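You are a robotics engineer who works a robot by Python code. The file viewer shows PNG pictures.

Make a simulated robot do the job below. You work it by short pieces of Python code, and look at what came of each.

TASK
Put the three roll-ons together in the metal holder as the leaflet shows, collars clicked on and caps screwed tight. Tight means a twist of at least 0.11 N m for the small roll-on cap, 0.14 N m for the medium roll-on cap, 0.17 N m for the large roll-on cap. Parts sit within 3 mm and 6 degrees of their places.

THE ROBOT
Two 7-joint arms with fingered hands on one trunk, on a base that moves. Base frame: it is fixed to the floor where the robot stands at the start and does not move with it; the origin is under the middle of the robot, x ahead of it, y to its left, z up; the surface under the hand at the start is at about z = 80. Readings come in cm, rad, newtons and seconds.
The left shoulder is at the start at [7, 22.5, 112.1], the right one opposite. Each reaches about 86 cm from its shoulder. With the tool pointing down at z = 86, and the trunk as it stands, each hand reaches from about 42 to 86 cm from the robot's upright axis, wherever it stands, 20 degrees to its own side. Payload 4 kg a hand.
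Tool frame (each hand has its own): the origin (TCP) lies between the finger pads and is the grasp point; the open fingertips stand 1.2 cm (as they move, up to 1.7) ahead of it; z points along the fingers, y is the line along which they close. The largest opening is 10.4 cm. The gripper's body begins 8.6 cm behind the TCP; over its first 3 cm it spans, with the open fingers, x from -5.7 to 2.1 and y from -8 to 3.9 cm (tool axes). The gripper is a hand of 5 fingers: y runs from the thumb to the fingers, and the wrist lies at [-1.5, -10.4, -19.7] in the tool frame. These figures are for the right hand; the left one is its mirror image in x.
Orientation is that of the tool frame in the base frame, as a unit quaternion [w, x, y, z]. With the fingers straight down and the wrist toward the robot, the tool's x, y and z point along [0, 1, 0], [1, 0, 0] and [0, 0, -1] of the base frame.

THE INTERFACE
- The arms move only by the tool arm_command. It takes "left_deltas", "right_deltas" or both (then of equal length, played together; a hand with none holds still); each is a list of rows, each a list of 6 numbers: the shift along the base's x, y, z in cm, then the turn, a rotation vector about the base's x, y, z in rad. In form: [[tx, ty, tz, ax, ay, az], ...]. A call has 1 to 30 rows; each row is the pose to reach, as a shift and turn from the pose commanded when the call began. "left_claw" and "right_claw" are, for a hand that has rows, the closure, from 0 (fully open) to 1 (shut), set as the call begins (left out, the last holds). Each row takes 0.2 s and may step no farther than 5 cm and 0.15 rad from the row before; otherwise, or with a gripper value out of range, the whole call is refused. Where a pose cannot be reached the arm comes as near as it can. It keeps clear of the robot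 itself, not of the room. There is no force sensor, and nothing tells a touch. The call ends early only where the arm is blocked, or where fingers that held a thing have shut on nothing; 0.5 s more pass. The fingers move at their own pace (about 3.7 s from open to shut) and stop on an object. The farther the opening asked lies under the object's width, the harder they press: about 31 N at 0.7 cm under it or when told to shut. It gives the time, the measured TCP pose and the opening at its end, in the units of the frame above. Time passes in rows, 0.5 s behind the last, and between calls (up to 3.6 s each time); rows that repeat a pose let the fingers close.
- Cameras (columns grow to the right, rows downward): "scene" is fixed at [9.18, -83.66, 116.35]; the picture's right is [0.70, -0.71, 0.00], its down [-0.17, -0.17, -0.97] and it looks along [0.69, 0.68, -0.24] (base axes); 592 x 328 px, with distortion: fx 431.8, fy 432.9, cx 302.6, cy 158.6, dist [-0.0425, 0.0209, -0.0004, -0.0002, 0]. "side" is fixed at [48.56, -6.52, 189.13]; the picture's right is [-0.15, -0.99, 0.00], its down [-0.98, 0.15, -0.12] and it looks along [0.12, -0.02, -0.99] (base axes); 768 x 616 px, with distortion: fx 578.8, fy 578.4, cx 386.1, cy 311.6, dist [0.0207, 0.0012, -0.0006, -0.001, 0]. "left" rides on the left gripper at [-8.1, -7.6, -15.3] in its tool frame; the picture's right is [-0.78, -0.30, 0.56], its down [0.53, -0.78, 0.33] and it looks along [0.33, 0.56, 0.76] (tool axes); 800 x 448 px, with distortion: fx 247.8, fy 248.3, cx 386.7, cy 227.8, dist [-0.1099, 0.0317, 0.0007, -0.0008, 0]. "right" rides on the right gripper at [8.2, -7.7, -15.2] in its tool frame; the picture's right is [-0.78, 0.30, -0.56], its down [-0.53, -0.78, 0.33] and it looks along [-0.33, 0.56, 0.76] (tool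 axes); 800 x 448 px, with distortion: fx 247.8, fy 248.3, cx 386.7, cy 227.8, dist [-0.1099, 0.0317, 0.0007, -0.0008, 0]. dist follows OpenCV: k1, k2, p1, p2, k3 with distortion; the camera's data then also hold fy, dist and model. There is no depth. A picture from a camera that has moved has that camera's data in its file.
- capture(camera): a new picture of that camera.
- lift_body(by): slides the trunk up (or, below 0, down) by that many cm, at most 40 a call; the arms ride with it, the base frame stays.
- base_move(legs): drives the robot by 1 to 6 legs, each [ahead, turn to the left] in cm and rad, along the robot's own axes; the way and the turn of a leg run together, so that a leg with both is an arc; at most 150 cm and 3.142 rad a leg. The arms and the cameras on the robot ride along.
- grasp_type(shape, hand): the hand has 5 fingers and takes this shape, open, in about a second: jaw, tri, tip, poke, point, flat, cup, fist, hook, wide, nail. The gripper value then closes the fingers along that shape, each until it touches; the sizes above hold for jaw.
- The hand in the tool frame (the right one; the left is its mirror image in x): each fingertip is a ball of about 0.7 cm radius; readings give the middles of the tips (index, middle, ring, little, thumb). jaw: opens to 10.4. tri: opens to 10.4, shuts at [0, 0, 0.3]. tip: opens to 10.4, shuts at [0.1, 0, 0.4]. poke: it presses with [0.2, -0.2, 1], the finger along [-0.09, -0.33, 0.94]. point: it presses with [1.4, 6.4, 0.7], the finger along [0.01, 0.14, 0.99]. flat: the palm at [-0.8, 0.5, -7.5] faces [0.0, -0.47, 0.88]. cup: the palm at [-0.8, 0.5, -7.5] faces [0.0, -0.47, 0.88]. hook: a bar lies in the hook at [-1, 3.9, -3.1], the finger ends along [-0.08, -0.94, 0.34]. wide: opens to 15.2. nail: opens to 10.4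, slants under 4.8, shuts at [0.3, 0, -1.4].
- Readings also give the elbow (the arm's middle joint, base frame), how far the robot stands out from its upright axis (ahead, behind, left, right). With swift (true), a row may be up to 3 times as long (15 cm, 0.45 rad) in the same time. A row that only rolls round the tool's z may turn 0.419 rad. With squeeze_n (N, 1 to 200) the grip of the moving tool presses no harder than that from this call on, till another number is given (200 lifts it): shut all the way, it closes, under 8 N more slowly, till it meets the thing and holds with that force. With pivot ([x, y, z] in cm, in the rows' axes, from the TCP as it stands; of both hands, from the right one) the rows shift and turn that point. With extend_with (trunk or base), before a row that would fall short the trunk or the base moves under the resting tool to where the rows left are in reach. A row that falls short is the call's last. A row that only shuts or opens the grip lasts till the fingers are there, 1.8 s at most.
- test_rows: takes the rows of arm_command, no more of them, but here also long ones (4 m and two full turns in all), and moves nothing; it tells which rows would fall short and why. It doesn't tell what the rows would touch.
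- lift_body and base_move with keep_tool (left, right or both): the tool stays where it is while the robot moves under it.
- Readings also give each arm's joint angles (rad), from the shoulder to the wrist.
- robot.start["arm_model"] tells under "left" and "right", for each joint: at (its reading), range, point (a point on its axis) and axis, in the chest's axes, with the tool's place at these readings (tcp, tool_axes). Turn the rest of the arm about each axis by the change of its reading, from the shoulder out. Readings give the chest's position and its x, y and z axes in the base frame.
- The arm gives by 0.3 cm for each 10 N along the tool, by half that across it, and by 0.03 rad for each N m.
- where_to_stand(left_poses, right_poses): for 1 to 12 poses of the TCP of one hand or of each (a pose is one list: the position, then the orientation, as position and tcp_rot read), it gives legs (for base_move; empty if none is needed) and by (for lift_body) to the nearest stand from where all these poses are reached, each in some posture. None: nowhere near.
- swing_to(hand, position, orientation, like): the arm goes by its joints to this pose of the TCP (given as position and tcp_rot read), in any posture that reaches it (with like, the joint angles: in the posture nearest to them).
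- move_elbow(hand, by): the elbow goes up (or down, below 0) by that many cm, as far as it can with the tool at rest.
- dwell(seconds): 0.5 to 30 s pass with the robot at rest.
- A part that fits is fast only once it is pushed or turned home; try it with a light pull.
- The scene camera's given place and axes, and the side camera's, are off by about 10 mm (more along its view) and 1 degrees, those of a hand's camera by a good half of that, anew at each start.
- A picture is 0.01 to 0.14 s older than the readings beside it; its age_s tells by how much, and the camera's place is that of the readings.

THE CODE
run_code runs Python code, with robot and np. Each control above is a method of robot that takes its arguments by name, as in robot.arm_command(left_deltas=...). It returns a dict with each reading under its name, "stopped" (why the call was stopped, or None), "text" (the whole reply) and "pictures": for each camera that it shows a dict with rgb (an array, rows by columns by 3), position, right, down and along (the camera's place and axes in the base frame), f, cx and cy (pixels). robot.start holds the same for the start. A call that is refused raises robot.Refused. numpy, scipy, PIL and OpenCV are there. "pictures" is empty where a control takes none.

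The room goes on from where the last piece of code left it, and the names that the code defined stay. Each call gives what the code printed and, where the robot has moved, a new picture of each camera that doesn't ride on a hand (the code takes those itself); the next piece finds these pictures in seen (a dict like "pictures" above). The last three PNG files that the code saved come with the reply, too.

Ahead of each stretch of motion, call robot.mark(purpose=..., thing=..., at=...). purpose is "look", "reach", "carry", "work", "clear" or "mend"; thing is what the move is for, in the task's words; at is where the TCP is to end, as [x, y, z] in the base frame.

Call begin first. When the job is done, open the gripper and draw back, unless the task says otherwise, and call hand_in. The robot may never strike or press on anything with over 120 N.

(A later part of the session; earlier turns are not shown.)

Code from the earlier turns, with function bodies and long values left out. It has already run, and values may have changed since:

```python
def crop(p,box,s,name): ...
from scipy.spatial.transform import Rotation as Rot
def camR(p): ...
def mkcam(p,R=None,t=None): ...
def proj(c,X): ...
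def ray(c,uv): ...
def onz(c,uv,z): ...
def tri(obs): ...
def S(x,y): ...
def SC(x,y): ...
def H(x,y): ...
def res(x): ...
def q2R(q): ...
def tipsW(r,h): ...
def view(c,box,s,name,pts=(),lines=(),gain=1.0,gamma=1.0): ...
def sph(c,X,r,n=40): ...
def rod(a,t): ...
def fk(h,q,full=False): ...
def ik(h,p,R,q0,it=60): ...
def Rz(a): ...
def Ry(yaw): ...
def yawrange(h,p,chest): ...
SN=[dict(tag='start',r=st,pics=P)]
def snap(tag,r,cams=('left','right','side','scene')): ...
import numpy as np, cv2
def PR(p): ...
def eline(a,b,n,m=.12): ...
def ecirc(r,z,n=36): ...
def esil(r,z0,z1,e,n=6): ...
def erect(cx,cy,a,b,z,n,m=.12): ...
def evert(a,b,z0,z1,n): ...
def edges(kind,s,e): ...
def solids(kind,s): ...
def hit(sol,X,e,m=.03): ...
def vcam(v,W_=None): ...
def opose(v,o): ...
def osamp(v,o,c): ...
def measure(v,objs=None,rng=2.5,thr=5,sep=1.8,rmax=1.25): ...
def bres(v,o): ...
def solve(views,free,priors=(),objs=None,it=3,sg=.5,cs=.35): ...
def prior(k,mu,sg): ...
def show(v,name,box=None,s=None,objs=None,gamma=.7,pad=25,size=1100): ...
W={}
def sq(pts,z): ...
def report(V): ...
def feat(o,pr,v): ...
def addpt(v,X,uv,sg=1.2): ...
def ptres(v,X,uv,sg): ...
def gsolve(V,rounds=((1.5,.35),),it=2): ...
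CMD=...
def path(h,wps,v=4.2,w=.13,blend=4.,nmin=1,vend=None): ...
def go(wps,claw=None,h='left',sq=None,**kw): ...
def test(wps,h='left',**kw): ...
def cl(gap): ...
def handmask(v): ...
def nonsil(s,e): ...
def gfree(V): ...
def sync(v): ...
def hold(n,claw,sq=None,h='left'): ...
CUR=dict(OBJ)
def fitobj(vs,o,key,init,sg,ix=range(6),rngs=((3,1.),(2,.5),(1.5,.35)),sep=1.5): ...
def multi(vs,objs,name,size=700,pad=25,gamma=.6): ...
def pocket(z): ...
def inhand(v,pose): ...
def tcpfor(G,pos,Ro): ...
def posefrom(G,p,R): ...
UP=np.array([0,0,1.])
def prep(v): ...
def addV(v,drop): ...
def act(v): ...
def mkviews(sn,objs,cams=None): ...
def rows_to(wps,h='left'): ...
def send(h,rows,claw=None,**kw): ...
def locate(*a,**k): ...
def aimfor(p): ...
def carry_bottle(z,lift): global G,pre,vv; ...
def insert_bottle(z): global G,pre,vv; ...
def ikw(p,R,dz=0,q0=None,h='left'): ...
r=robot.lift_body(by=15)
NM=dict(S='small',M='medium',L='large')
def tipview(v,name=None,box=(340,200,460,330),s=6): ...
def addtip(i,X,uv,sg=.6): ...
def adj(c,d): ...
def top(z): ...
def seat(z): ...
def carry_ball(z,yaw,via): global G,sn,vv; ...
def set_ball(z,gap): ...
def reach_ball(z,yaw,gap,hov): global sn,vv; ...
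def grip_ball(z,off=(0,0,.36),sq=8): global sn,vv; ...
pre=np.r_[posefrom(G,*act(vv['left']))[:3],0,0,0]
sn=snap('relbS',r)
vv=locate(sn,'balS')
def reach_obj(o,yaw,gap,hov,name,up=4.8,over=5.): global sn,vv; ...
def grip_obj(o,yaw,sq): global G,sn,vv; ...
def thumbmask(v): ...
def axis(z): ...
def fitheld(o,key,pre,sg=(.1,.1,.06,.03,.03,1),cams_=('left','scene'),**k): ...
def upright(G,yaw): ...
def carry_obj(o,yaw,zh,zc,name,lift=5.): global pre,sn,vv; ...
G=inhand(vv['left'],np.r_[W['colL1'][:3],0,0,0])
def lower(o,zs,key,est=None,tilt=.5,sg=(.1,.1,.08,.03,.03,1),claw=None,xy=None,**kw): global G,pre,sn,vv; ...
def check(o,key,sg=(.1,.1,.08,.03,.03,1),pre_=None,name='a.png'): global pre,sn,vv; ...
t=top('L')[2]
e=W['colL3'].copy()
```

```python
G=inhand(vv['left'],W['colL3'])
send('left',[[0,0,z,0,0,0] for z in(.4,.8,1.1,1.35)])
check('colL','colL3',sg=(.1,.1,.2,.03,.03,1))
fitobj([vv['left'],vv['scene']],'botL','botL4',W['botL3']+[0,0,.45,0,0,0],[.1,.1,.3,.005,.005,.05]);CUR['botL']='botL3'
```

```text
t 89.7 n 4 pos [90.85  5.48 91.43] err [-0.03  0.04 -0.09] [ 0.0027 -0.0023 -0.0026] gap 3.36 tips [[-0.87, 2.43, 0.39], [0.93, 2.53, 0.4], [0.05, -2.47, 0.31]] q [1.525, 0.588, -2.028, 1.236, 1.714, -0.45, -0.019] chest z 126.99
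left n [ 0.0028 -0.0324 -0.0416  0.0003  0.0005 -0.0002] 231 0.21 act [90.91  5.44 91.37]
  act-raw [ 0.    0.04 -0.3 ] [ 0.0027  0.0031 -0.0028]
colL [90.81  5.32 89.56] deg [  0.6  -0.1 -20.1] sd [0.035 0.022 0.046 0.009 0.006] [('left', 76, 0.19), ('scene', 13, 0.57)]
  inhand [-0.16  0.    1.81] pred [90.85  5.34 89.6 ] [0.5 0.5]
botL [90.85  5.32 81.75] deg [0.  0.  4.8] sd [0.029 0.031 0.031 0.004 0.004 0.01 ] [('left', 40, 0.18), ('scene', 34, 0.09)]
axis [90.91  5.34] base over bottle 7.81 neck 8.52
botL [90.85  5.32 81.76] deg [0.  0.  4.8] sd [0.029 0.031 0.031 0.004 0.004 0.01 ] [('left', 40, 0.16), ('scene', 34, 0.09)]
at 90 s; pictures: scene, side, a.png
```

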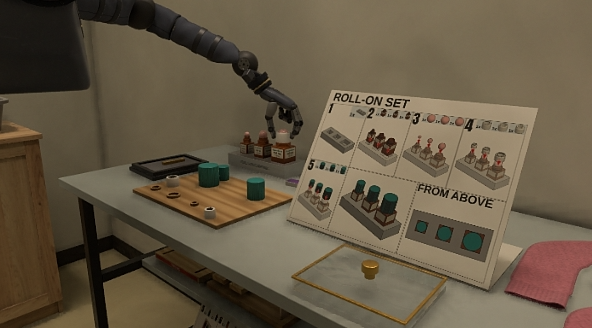

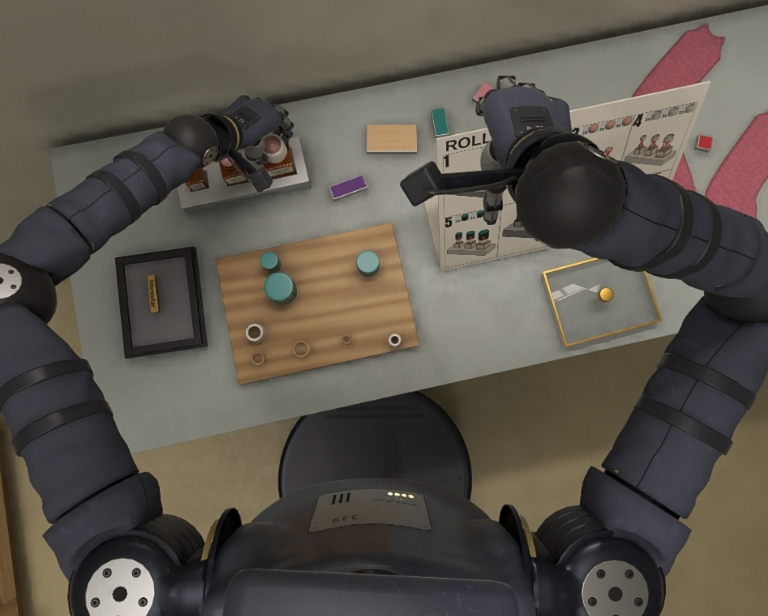

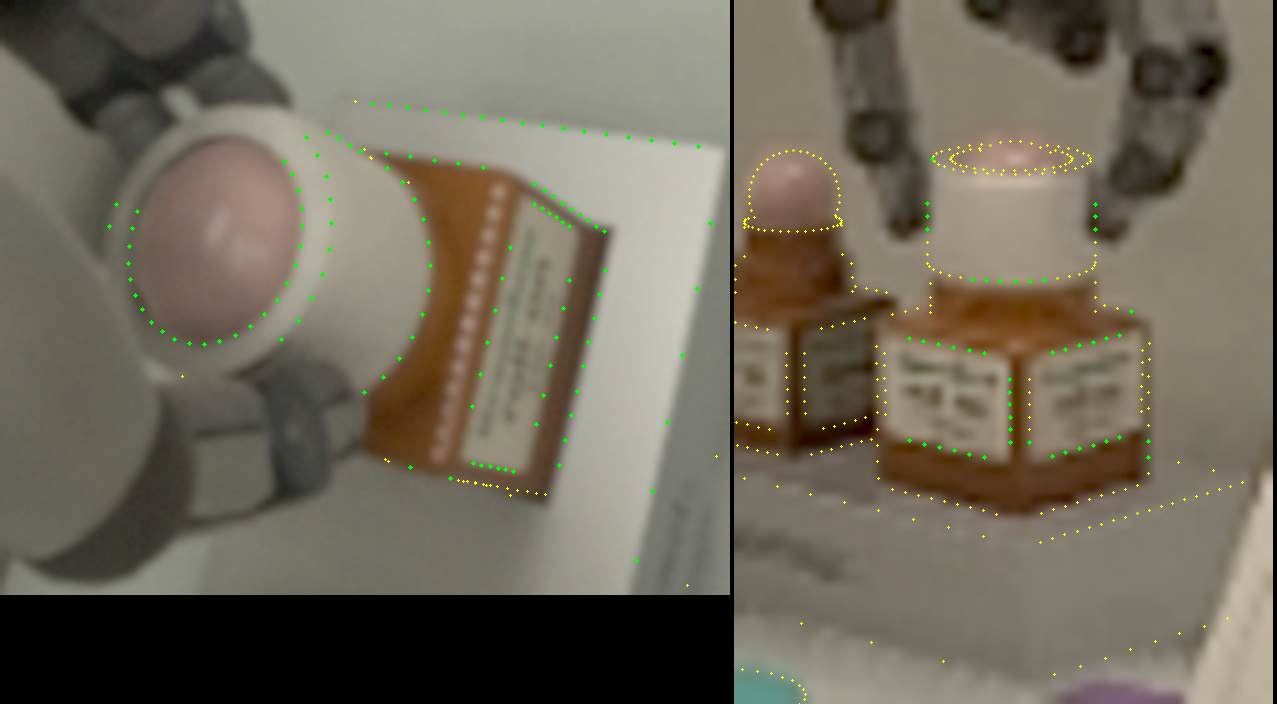

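```python
def release_col(z,down,gap):
    o='col'+z
    send('left',[[0,0,-down*.6,0,0,0],[0,0,-down,0,0,0]])
    robot.mark(purpose='clear',thing=NM[z]+' roll-on collar',at=(CMD['left'][0]+4.8*UP).round(1).tolist())
    hold(1,cl(gap));W[o+'3']=np.r_[axis(z),top(z)[2]-.8,0,0,0]
def farcheck(z,objs,name='c.png'):
    vs=[vv['side'],vv['scene']]
    for k in objs:
        o=k+z;fitobj(vs,o,o+'3',W[o+'3'],[.1,.1,.1,.002,.002,.05],ix=[0,1,2,5] if k=='bot' else [0,1,2])
    for v in vs: measure(v,['bot'+z])
    multi(vs,['botS','botL','balL'],name,size=800,pad=15)
release_col('L',.42,5.2)
reach_obj('colM',-15,4.5,.8,'medium roll-on collar',up=4.3,over=7)
farcheck('L',['bot','col'])
```

```text
t 90.3 n 2 pos [90.88  5.48 91.09] err [-0.    0.04 -0.01] [ 0.0027 -0.0023 -0.0026] gap 3.36 tips [[-0.87, 2.43, 0.39], [0.93, 2.53, 0.4], [0.05, -2.47, 0.31]] q [1.517, 0.585, -2.025, 1.227, 1.716, -0.449, -0.026] chest z 127.0
t 91.8 n 1 pos [90.79  5.5  91.14] err [-0.09  0.06  0.04] [ 0.0016 -0.0049 -0.    ] gap 5.22 tips [[-0.86, 3.27, 0.42], [0.84, 3.3, 0.42], [-0.04, -3.48, 0.33]] q [1.518, 0.586, -2.028, 1.23, 1.712, -0.447, -0.021] chest z 127.0
t 94.9 n 13 pos [60.35 14.25 83.34] err [-0.04 -0.   -0.07] [ 0.0028 -0.0004  0.0036] gap 4.49 tips [[-0.87, 2.9, 0.36], [0.93, 3.02, 0.4], [0.01, -3.01, 0.39]] q [1.131, 1.073, -2.126, 2.295, -0.03, -1.1, 1.747] chest z 127.04
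left n [-0.0421  0.0154  0.0087 -0.0004  0.0023 -0.0001] 458 0.23 act [60.3  14.27 83.39]
  act-raw [-0.05  0.09 -0.08] [0.0046 0.0016 0.0008]
colM [60.4  14.24 80.99] deg [0. 0. 0.] sd [0.014 0.01  0.018] [('left', 86, 0.14), ('scene', 14, 0.28)]
[-0.00642068  0.11807751  2.39859596]
botL [90.87  5.33 81.48] deg [-0.   0.   4.6] sd [0.03  0.044 0.033 0.016] [('side', 32, 0.12), ('scene', 33, 0.06)]
colL [90.97  5.38 89.1 ] deg [0. 0. 0.] sd [0.026 0.019 0.047] [('side', 65, 0.09), ('scene', 20, 0.15)]
at 95 s; pictures: scene, side, a.png, c.png
```

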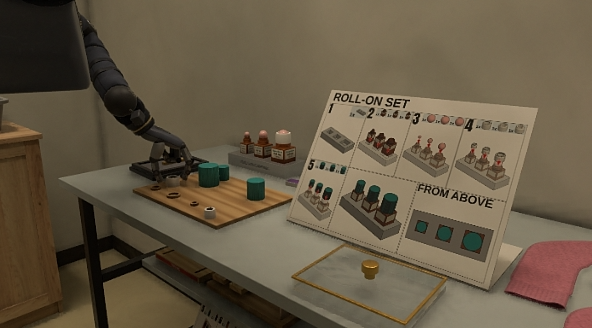

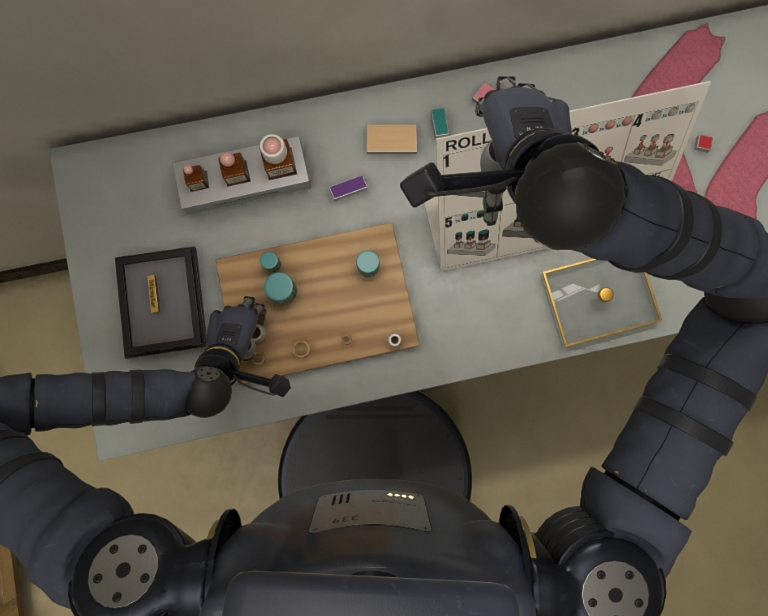

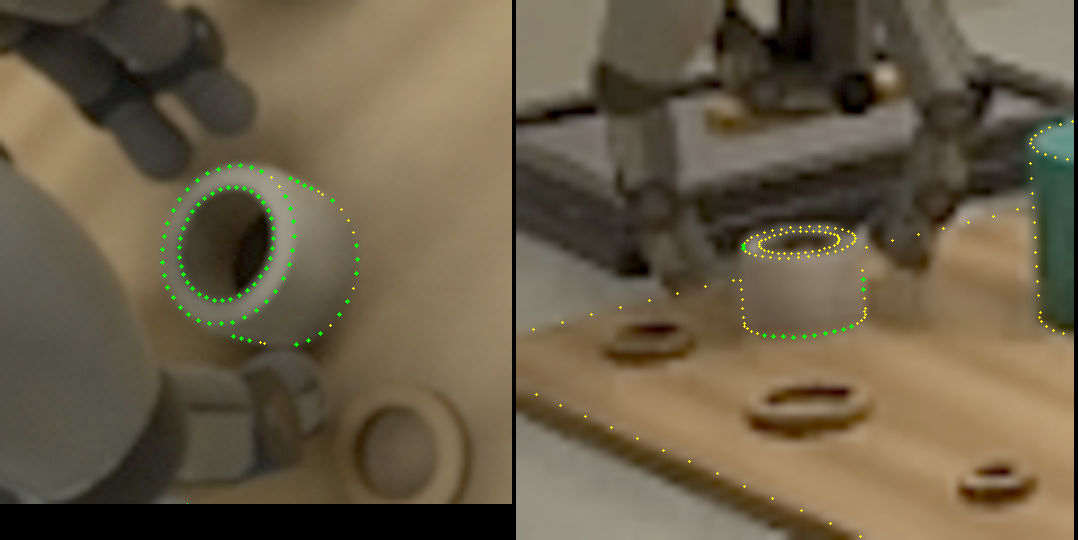

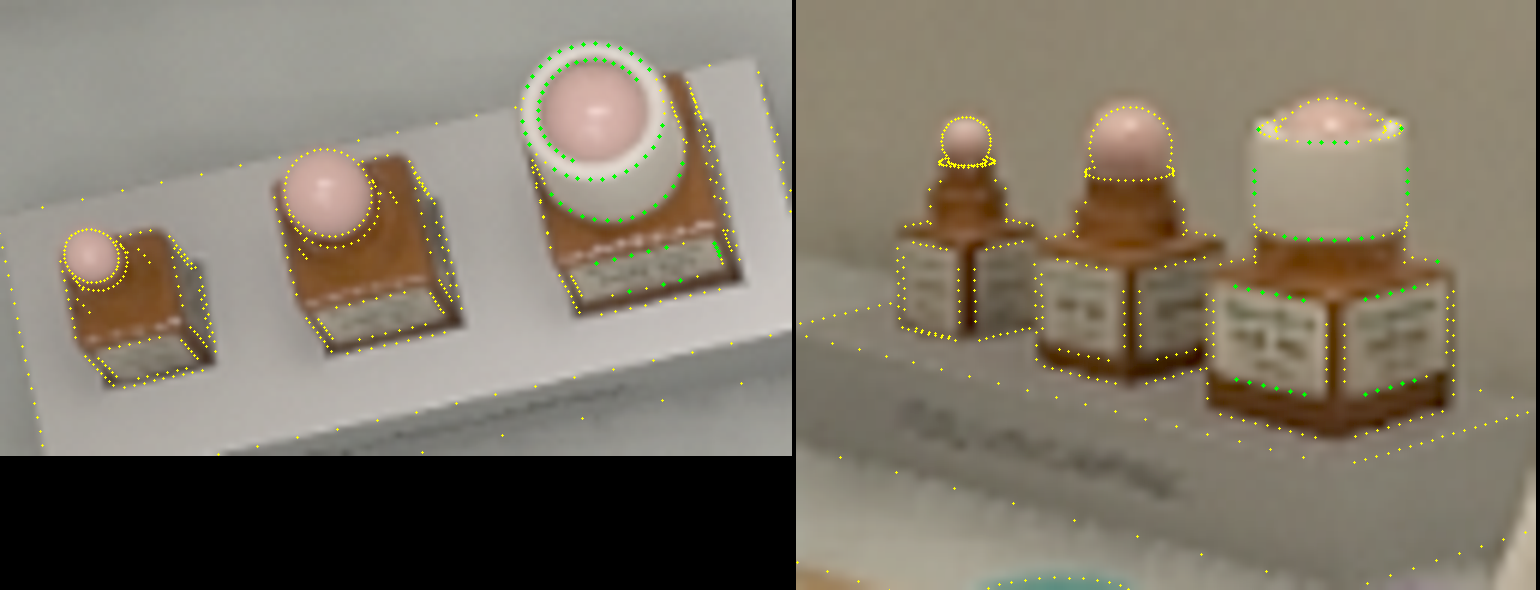

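```python
grip_obj('colM',-15,22)
assert np.abs(G[0][:2]).max()<.3 and 2<r['left_finger_gap']<2.9
G=inhand(vv['left'],np.r_[W['colM1'][:3],0,0,0])
carry_obj('colM',-45,W['balM3'][2]+.95,W['balM3'][2]+2.8,'medium roll-on collar',lift=6.5)
```

```text
t 96.0 n 3 pos [60.48 14.16 82.55] err [ 0.08 -0.08 -0.05] [-0.0056  0.0007 -0.0048] gap 4.49 tips [[-0.87, 2.9, 0.36], [0.93, 3.02, 0.4], [0.01, -3.01, 0.39]] q [1.114, 1.066, -2.124, 2.267, -0.049, -1.068, 1.758] chest z 127.04
t 97.7 n 1 pos [60.5  14.12 82.57] err [ 0.1  -0.12 -0.03] [-0.0056  0.0007 -0.0048] gap 2.52 tips [[-0.89, 1.88, 0.38], [0.81, 1.69, 0.45], [-0.01, -2.08, 0.35]] q [1.114, 1.066, -2.122, 2.267, -0.049, -1.07, 1.758] chest z 127.04
left n [ 0.044   0.028   0.0667 -0.001   0.0021  0.0003] 451 0.22 act [60.52 14.22 82.6 ]
  act-raw [ 0.07  0.06 -0.09] [-0.0009  0.004  -0.0031]
colM [60.43 14.16 81.  ] deg [-0.8  0.9  0. ] sd [0.059 0.027 0.029 0.012 0.019] [('left', 46, 0.12)]
[-0.07481782 -0.06902569  1.59989271]
t 100.8 n 13 pos [90.31 13.36 92.64] err [-0.16 -0.15 -0.11] [-0.0031  0.001   0.0031] gap 2.23 tips [[-0.89, 1.88, 0.38], [0.82, 1.79, 0.38], [-0.02, -2.05, 0.33]] q [1.513, 0.775, -1.957, 1.283, 1.838, -0.517, -0.262] chest z 127.03
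left n [ 0.099   0.061  -0.0212 -0.0013  0.0004 -0.0002] 420 0.24 act [90.47 13.36 92.6 ]
  act-raw [ 0.09 -0.04 -0.24] [-0.0024  0.0031 -0.0012]
colM [90.34 13.32 91.02] deg [  0.2   1.2 -29.6] sd [0.039 0.027 0.04  0.013 0.01 ] [('left', 73, 0.22), ('scene', 9, 0.21)]
  inhand [-0.1  -0.07  1.58] pred [90.36 13.34 91.  ] [-0.3  0.1]
axis [90.36236641 13.50295844]
at 101 s; pictures: scene, side, b.png, a.png
```

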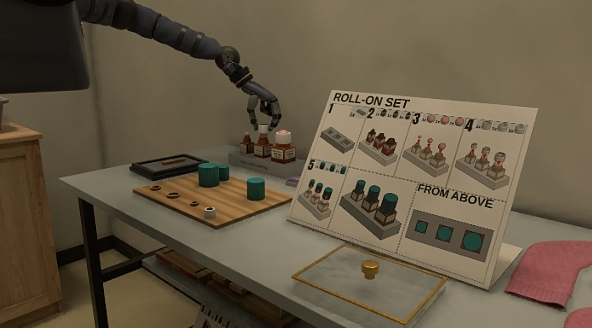

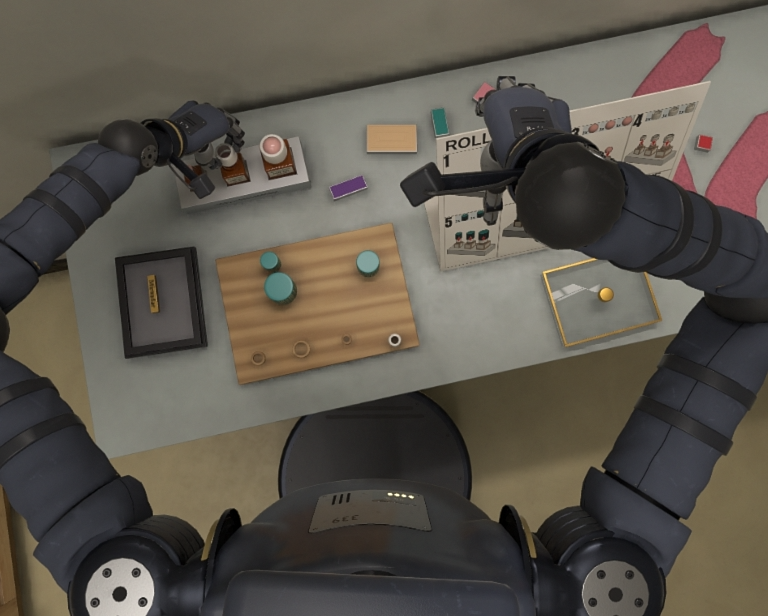

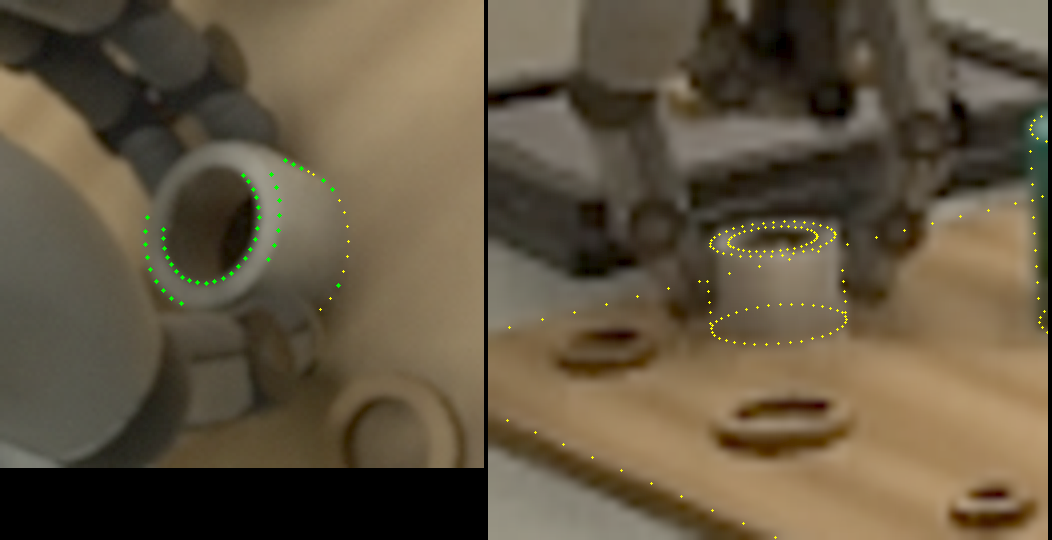

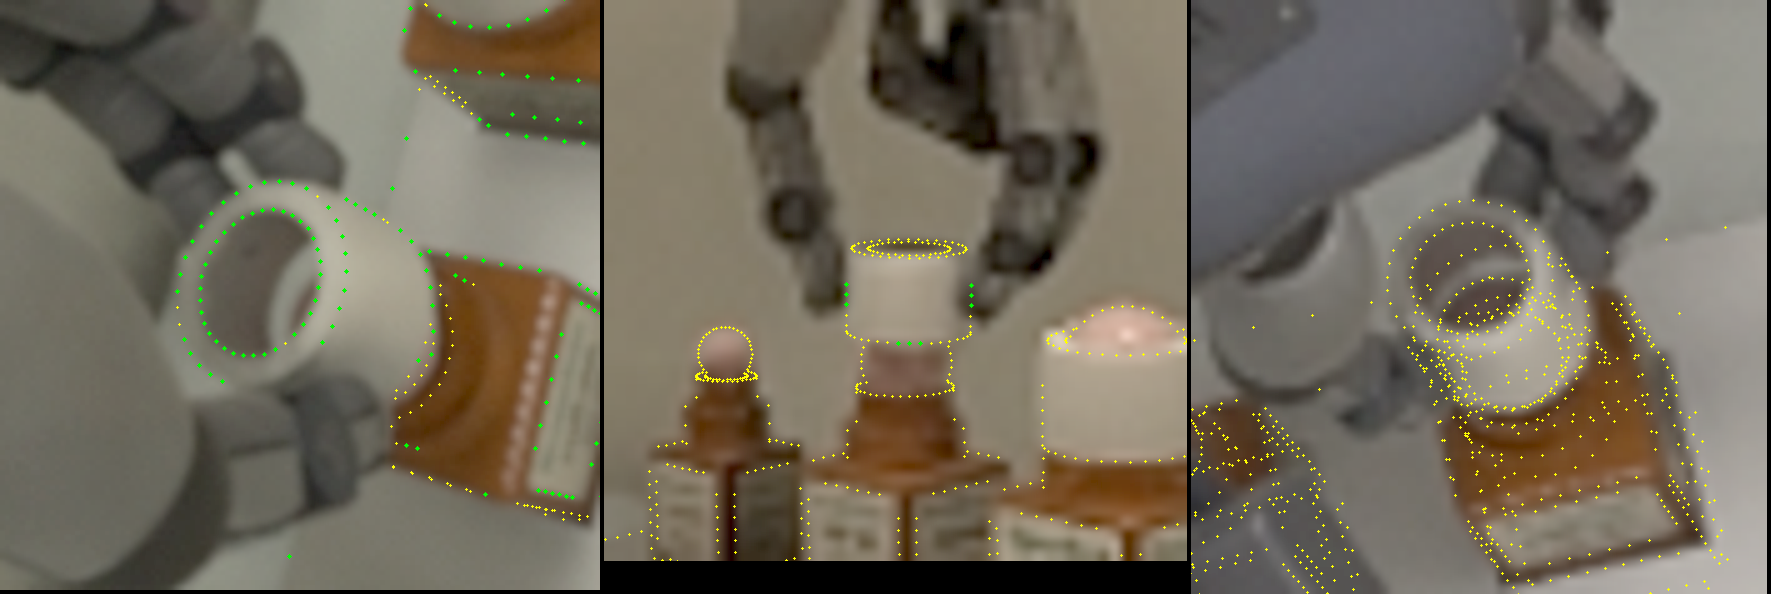

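```python
t=top('M')[2];print(t)
lower('colM',[90.95,90.7,90.35,90.0,t+.22],'colM3',xy=axis('M')+[0,-.04])
```

```text
89.49336293672349
t 102.2 n 5 pos [90.29 13.69 91.59] err [-0.18  0.19  0.29] [ 0.0021 -0.0023  0.0026] gap 2.22 tips [[-0.89, 1.88, 0.38], [0.82, 1.79, 0.38], [-0.02, -2.05, 0.33]] q [1.487, 0.778, -1.953, 1.279, 1.824, -0.485, -0.269] chest z 127.03
left n [ 0.0372  0.0133 -0.0567 -0.001   0.0007 -0.0009] 349 0.25 act [90.41 13.69 91.46]
  act-raw [ 0.02  0.15 -0.08] [-0.0032  0.0009 -0.0003]
colM [90.22 13.65 89.93] deg [  0.1   1.1 -29.6] sd [0.037 0.023 0.045 0.011 0.009] [('left', 73, 0.18), ('scene', 6, 0.75)]
  inhand [-0.16 -0.12  1.53] pred [90.3  13.65 89.87] [-0.  -0.1]
botM [90.3  13.52 81.45] deg [-0.   0.   4.8] sd [0.03  0.03  0.042 0.004 0.004 0.011] [('left', 41, 0.09), ('scene', 31, 0.12)]
axis [90.36 13.5 ] base over bottle 8.48 neck 8.1
at 102 s; pictures: scene, side, a.png
```

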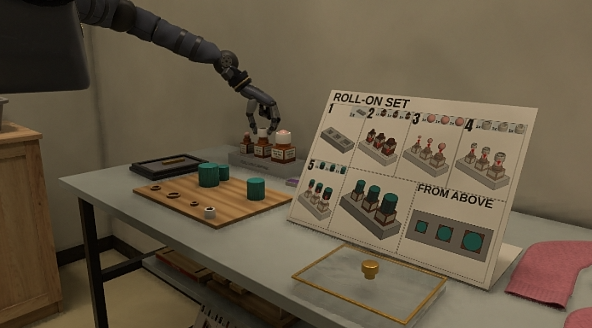

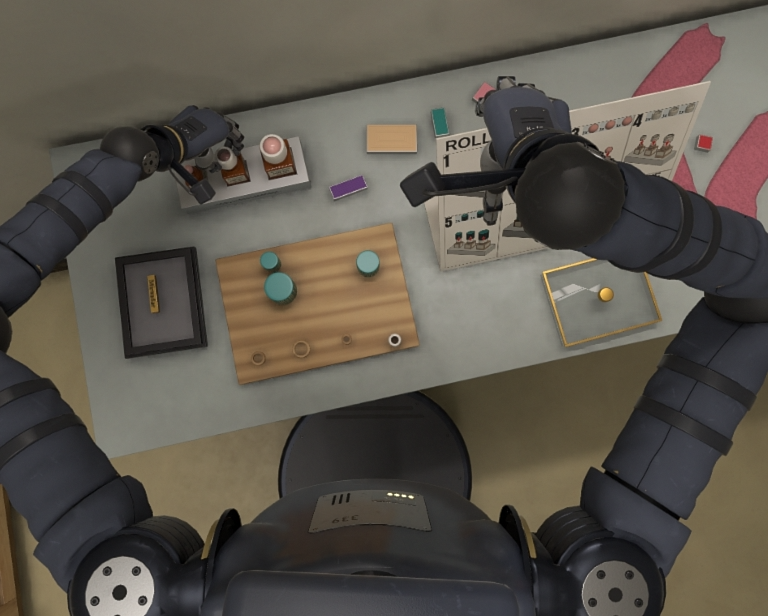

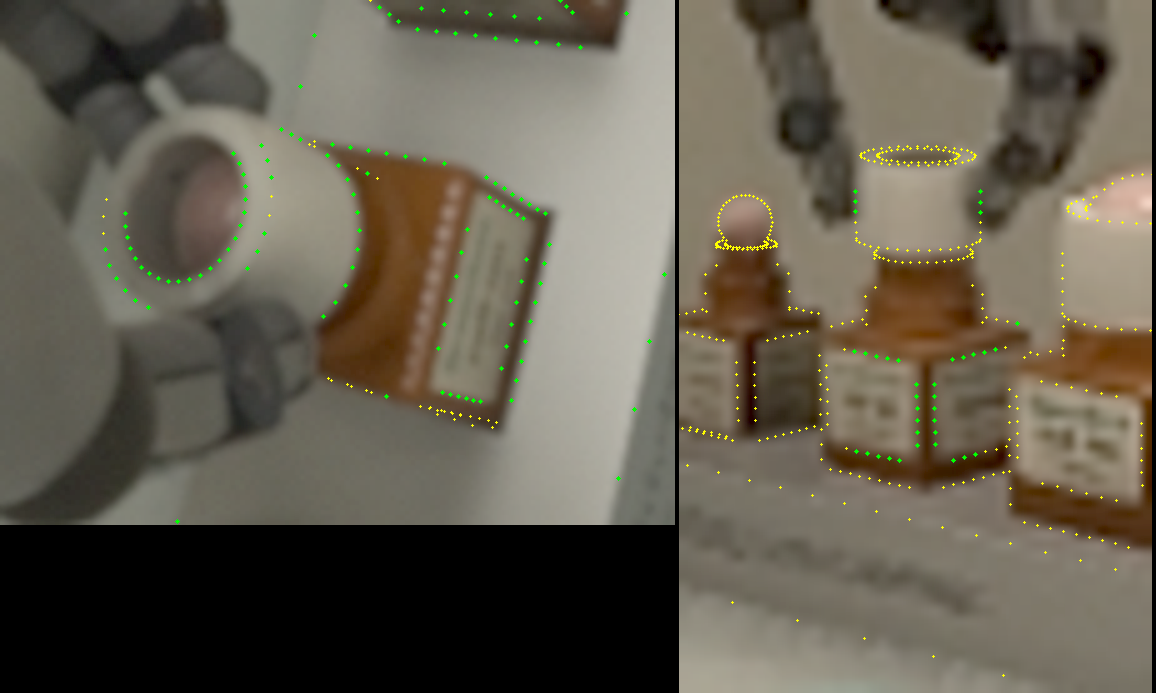

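```python
robot.mark(purpose='work',thing='medium roll-on collar',at=[90.4,13.6,round(t-.8+1.55,1)])
send('left',[[.05,-.1,-z,0,0,0] for z in(.12,.3,.5,.75,1.0,1.2)])
check('colM','colM3',sg=(.1,.1,.2,.03,.03,1))
```

```text
t 103.9 n 6 pos [90.47 13.53 90.4 ] err [-0.05  0.13  0.3 ] [ 0.001  -0.0049  0.0027] gap 2.44 tips [[-0.94, 1.87, 0.39], [0.93, 1.7, 0.27], [-0.13, -2.15, 0.34]] q [1.456, 0.763, -1.941, 1.251, 1.829, -0.475, -0.288] chest z 127.05
left n [ 0.0143 -0.0078 -0.0613 -0.0012  0.0009 -0.0012] 344 0.28 act [90.52 13.49 90.38]
  act-raw [0.08 0.05 0.04] [-0.0026 -0.0014 -0.0003]
colM [90.36 13.46 88.88] deg [ -0.1  -0.2 -29.6] sd [0.041 0.024 0.05  0.011 0.009] [('left', 76, 0.17), ('scene', 9, 0.51)]
  inhand [-0.13 -0.11  1.5 ] pred [90.41 13.45 88.8 ] [-0.  -0.3]
botM [90.32 13.51 81.48] deg [0.  0.  4.4] sd [0.03  0.032 0.042 0.004 0.004 0.013] [('left', 38, 0.07), ('scene', 26, 0.2)]
axis [90.36 13.5 ] base over bottle 7.41 neck 8.1
at 104 s; pictures: scene, side, a.png
```

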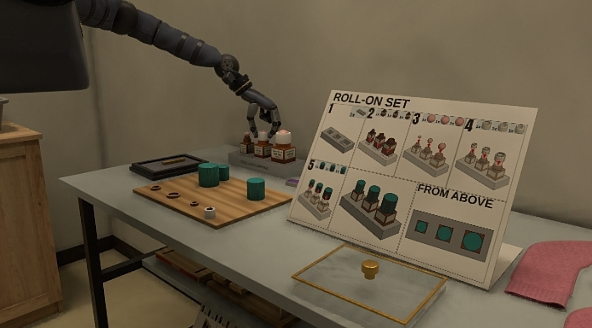

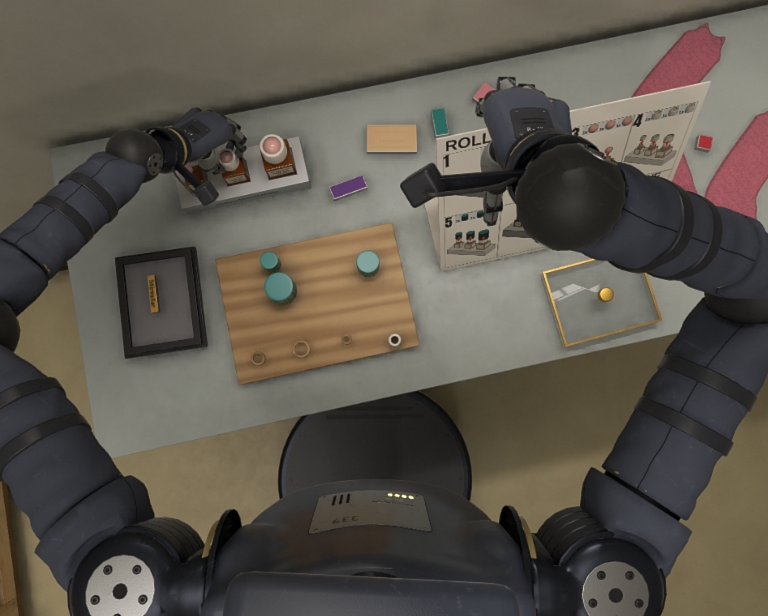

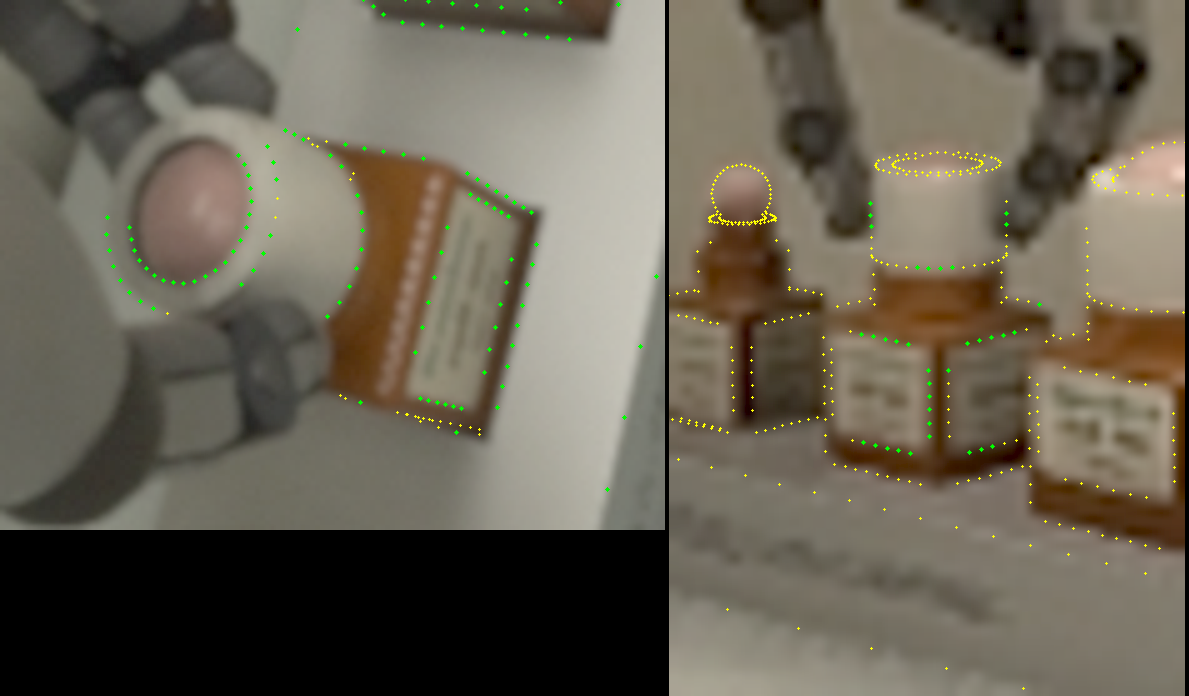

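```python
def press_pull(z,d=.85,up=1.45):
    global G
    o='col'+z
    send('left',[[0,0,-x*d,0,0,0] for x in(.2,.4,.6,.8,1)])
    check(o,o+'3',sg=(.1,.1,.3,.03,.03,1));G=inhand(vv['left'],W[o+'3'])
    send('left',[[0,0,x*up,0,0,0] for x in(.3,.6,.82,1)])
    check(o,o+'3',sg=(.1,.1,.2,.03,.03,1),name='b.png')
press_pull('M')
```

```text
t 105.2 n 5 pos [90.45 13.51 90.17] err [-0.07  0.11  0.92] [-0.002  -0.0082  0.0027] gap 2.32 tips [[-0.92, 1.76, 0.41], [0.93, 1.7, 0.27], [0.02, -2.22, 0.31]] q [1.445, 0.759, -1.934, 1.241, 1.829, -0.468, -0.295] chest z 127.05
left n [ 0.02    0.038  -0.014  -0.0013  0.0008  0.0003] 339 0.27 act [90.53 13.47 90.17]
  act-raw [0.1  0.03 0.69] [-0.0051 -0.005   0.0015]
colM [90.37 13.46 88.75] deg [  0.1  -0.4 -29.5] sd [0.038 0.023 0.045 0.011 0.009] [('left', 76, 0.3), ('scene', 12, 0.19)]
  inhand [-0.13 -0.13  1.42] pred [90.44 13.43 88.59] [-0.2 -0.5]
botM [90.34 13.5  81.48] deg [0.  0.  4.4] sd [0.031 0.032 0.043 0.004 0.004 0.013] [('left', 40, 0.09), ('scene', 25, 0.24)]
axis [90.36 13.5 ] base over bottle 7.27 neck 8.1
t 106.7 n 4 pos [90.31 13.64 90.84] err [-0.21  0.24  0.14] [ 0.0002 -0.003   0.0026] gap 2.32 tips [[-0.92, 1.76, 0.41], [0.92, 1.81, 0.37], [0.02, -2.22, 0.31]] q [1.468, 0.764, -1.958, 1.258, 1.834, -0.469, -0.283] chest z 127.41
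left n [ 0.0944  0.0118 -0.0619 -0.0011  0.0008 -0.0002] 340 0.27 act [90.44 13.6  90.73]
  act-raw [ 0.01  0.16 -0.2 ] [-0.0027  0.0009  0.0004]
colM [90.23 13.6  89.27] deg [ -0.   -0.2 -29.5] sd [0.04  0.025 0.053 0.012 0.009] [('left', 72, 0.27), ('scene', 12, 0.8)]
  inhand [-0.15 -0.17  1.46] pred [90.27 13.59 89.31] [ 0.2 -0. ]
botM [90.3  13.58 81.87] deg [-0.   0.   3.5] sd [0.029 0.03  0.038 0.004 0.004 0.011] [('left', 43, 0.08), ('scene', 32, 0.16)]
axis [90.36 13.5 ] base over bottle 7.4 neck 8.1
at 107 s; pictures: scene, side, a.png, b.png
```

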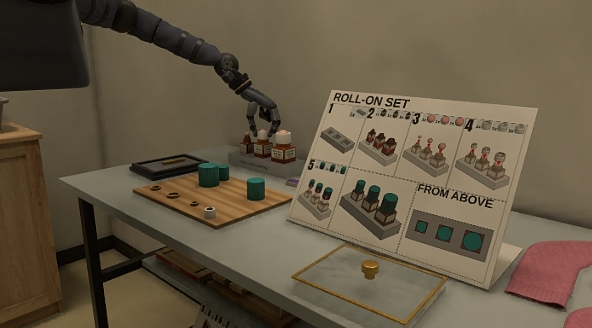

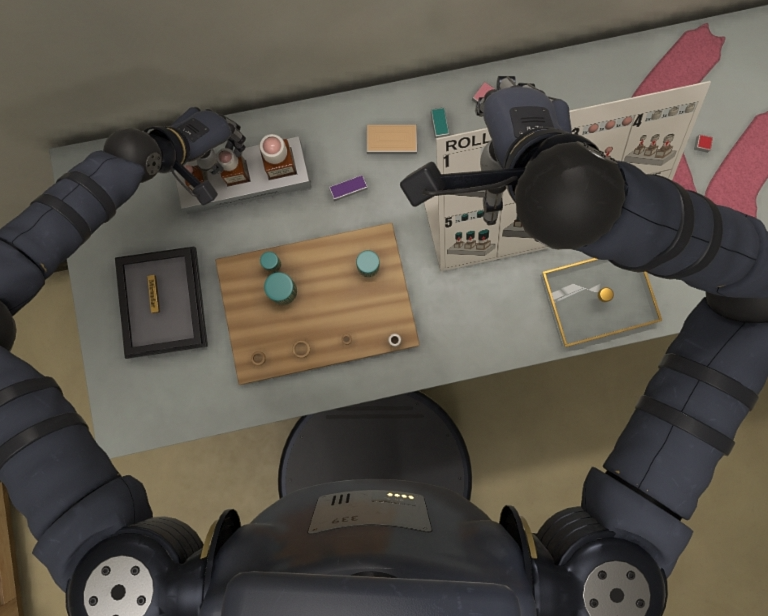

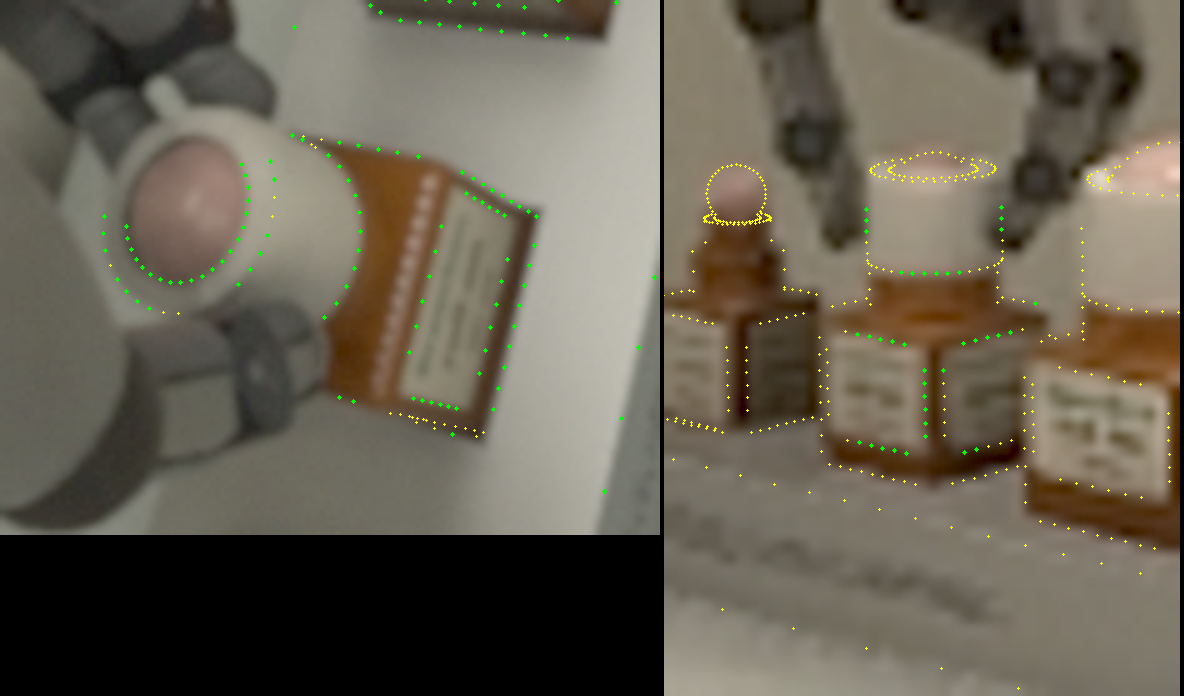

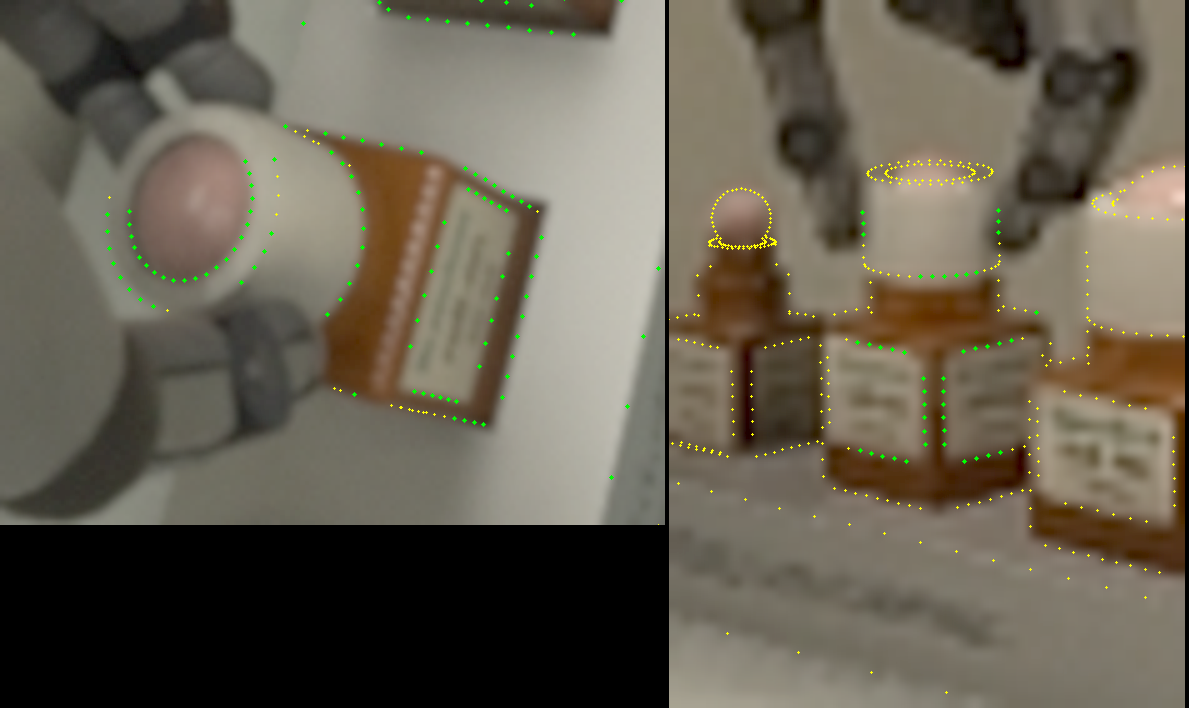

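```python
b=W['colS0'][:3];test([(CMD['left'][0]+5*UP,None),(b+7*UP,Ry(-35)),(b+1.3*UP,None)])
release_col('M',.55,4.2)
reach_obj('colS',-35,3.6,.8,'small roll-on collar',up=5.3,over=6)
farcheck('M',['bot','col'])
```

```text
every row is in reach
left fingertips at the last pose, as now bent (base frame): [[56.0, -12.3, 82.1], [57.0, -10.8, 82.1], [56.1, -8.2, 89.1], [56.7, -7.1, 89.6], [53.2, -9.2, 82.2]]
t 108.0 n 2 pos [90.48 13.49 90.48] err [-0.04  0.09  0.33] [ 0.0002 -0.003   0.0026] gap 2.38 tips [[-0.92, 1.76, 0.41], [0.94, 1.72, 0.45], [0.02, -2.22, 0.31]] q [1.456, 0.759, -1.951, 1.246, 1.838, -0.464, -0.291] chest z 127.42
t 109.5 n 1 pos [90.48 13.46 90.2 ] err [-0.04  0.06  0.05] [ 0.0002 -0.003   0.0026] gap 4.17 tips [[-0.9, 2.76, 0.4], [0.8, 2.85, 0.41], [-0.01, -2.96, 0.31]] q [1.452, 0.759, -1.951, 1.244, 1.84, -0.464, -0.297] chest z 127.41
t 113.2 n 16 pos [ 55.08 -10.43  83.1 ] err [-0.05  0.17 -0.06] [-0.0009  0.0018 -0.004 ] gap 3.71 tips [[-0.86, 2.43, 0.34], [0.84, 2.43, 0.35], [0.02, -2.58, 0.31]] q [1.094, 0.293, -2.021, 2.061, 0.208, -1.333, 1.663] chest z 126.95
left n [ 0.0434  0.0727 -0.0045  0.0001  0.0004 -0.0002] 85 0.19 act [ 55.19 -10.47  83.08]
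  act-raw [ 0.1   0.2  -0.13] [-0.0011  0.0023 -0.0057]
colS [ 55.12 -10.6   81.  ] deg [0. 0. 0.] sd [0.016 0.008 0.019] [('left', 82, 0.18), ('scene', 19, 0.36)]
[-0.13979262  0.02763926  2.08603745]
botM [90.34 13.51 81.44] deg [0.  0.  3.8] sd [0.038 0.038 0.043 0.017] [('side', 22, 0.1), ('scene', 31, 0.11)]
colM [90.41 13.51 88.69] deg [0. 0. 0.] sd [0.028 0.02  0.055] [('side', 78, 0.14), ('scene', 12, 0.07)]
at 113 s; pictures: scene, side, a.png, c.png
```

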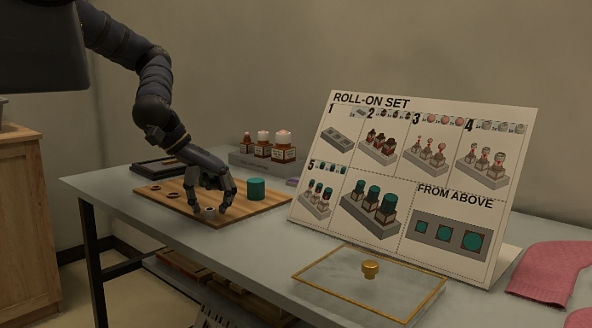

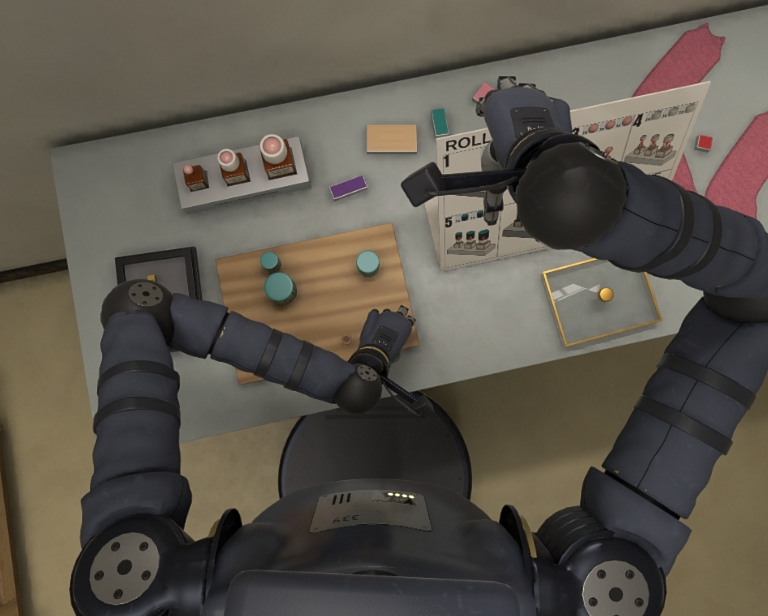

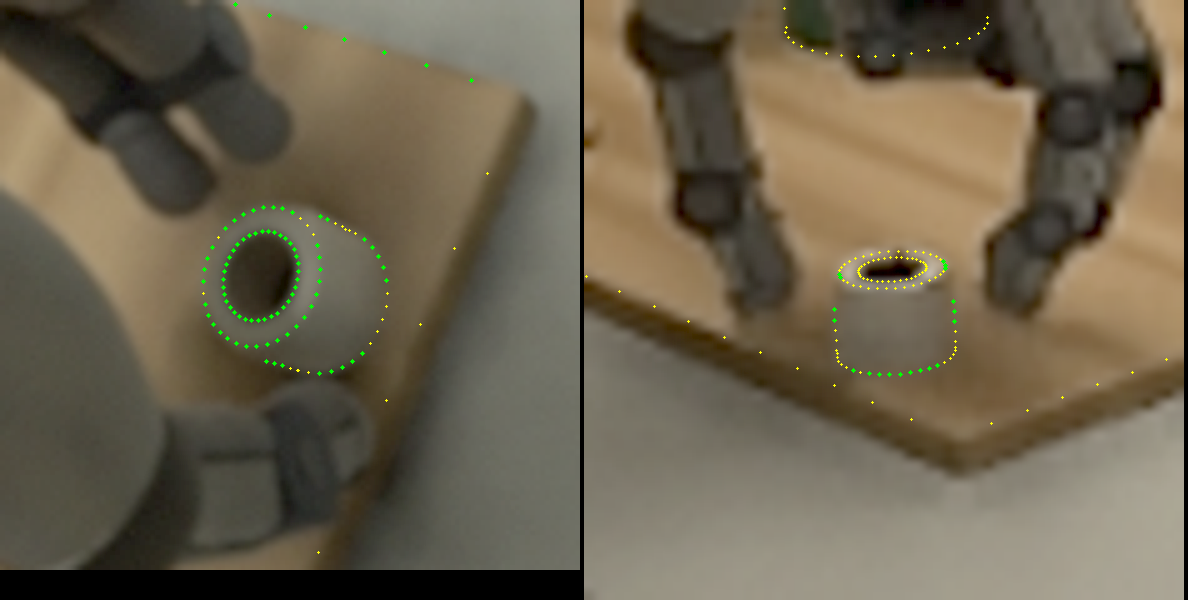

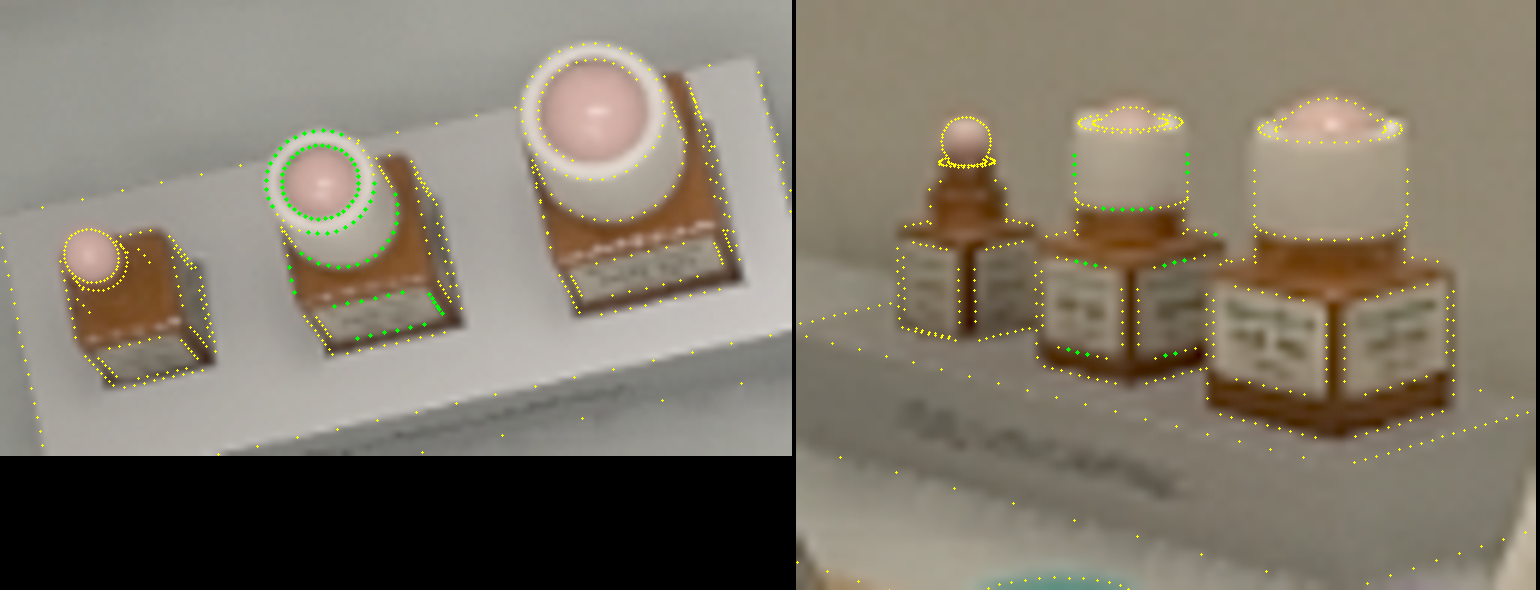

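```python
grip_obj('colS',-35,20)
assert np.abs(G[0][:2]).max()<.35 and 1.1<r['left_finger_gap']<2.0 and np.abs(W['colS1'][3:5]).max()<.06
G=inhand(vv['left'],np.r_[W['colS1'][:3],0,0,0])
carry_obj('colS',-40,W['balS3'][2]+.85,W['balS3'][2]+2.6,'small roll-on collar',lift=7)
```

```text
t 114.2 n 3 pos [ 55.13 -10.73  82.5 ] err [ 0.01 -0.13  0.14] [-0.0009  0.0018  0.0049] gap 3.71 tips [[-0.86, 2.43, 0.34], [0.84, 2.43, 0.35], [0.02, -2.58, 0.31]] q [1.077, 0.283, -2.023, 2.04, 0.194, -1.335, 1.67] chest z 126.95
t 115.9 n 1 pos [ 55.14 -10.7   82.48] err [ 0.02 -0.1   0.12] [-0.0009  0.0018  0.0049] gap 1.86 tips [[-0.89, 1.42, 0.41], [0.83, 1.47, 0.33], [-0.13, -1.53, 0.19]] q [1.077, 0.284, -2.023, 2.04, 0.194, -1.335, 1.67] chest z 126.95
left n [ 0.0211  0.151  -0.0491 -0.0001 -0.     -0.    ] 89 0.2 act [ 55.14 -10.56  82.36]
  act-raw [ 0.12  0.24 -0.12] [-0.002   0.0034 -0.0006]
colS [ 55.25 -10.6   81.  ] deg [0.  1.5 0. ] sd [0.074 0.037 0.03  0.02  0.032] [('left', 36, 0.08)]
[0.02413231 0.12003524 1.36281144]
t 119.9 n 18 pos [89.77 20.56 91.51] err [ 0.04 -0.17 -0.15] [ 0.0008 -0.0012  0.0028] gap 1.62 tips [[-0.91, 1.39, 0.51], [0.83, 1.47, 0.33], [-0.13, -1.63, 0.31]] q [1.496, 0.906, -1.976, 1.299, 1.869, -0.482, -0.321] chest z 127.25
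left n [ 0.0143  0.1253 -0.086  -0.0011  0.0022  0.001 ] 449 0.23 act [89.81 20.69 91.42]
  act-raw [ 0.1   0.03 -0.26] [-0.0016  0.0042  0.003 ]
colS [89.86 20.59 90.03] deg [-0.6  1.7 -5.1] sd [0.047 0.023 0.048 0.013 0.014] [('left', 64, 0.09), ('scene', 2, 0.68)]
  inhand [-0.04  0.1   1.39] pred [89.91 20.63 90.05] [-0.  0.]
axis [89.83532725 20.67432807]
at 120 s; pictures: scene, side, b.png, a.png
```

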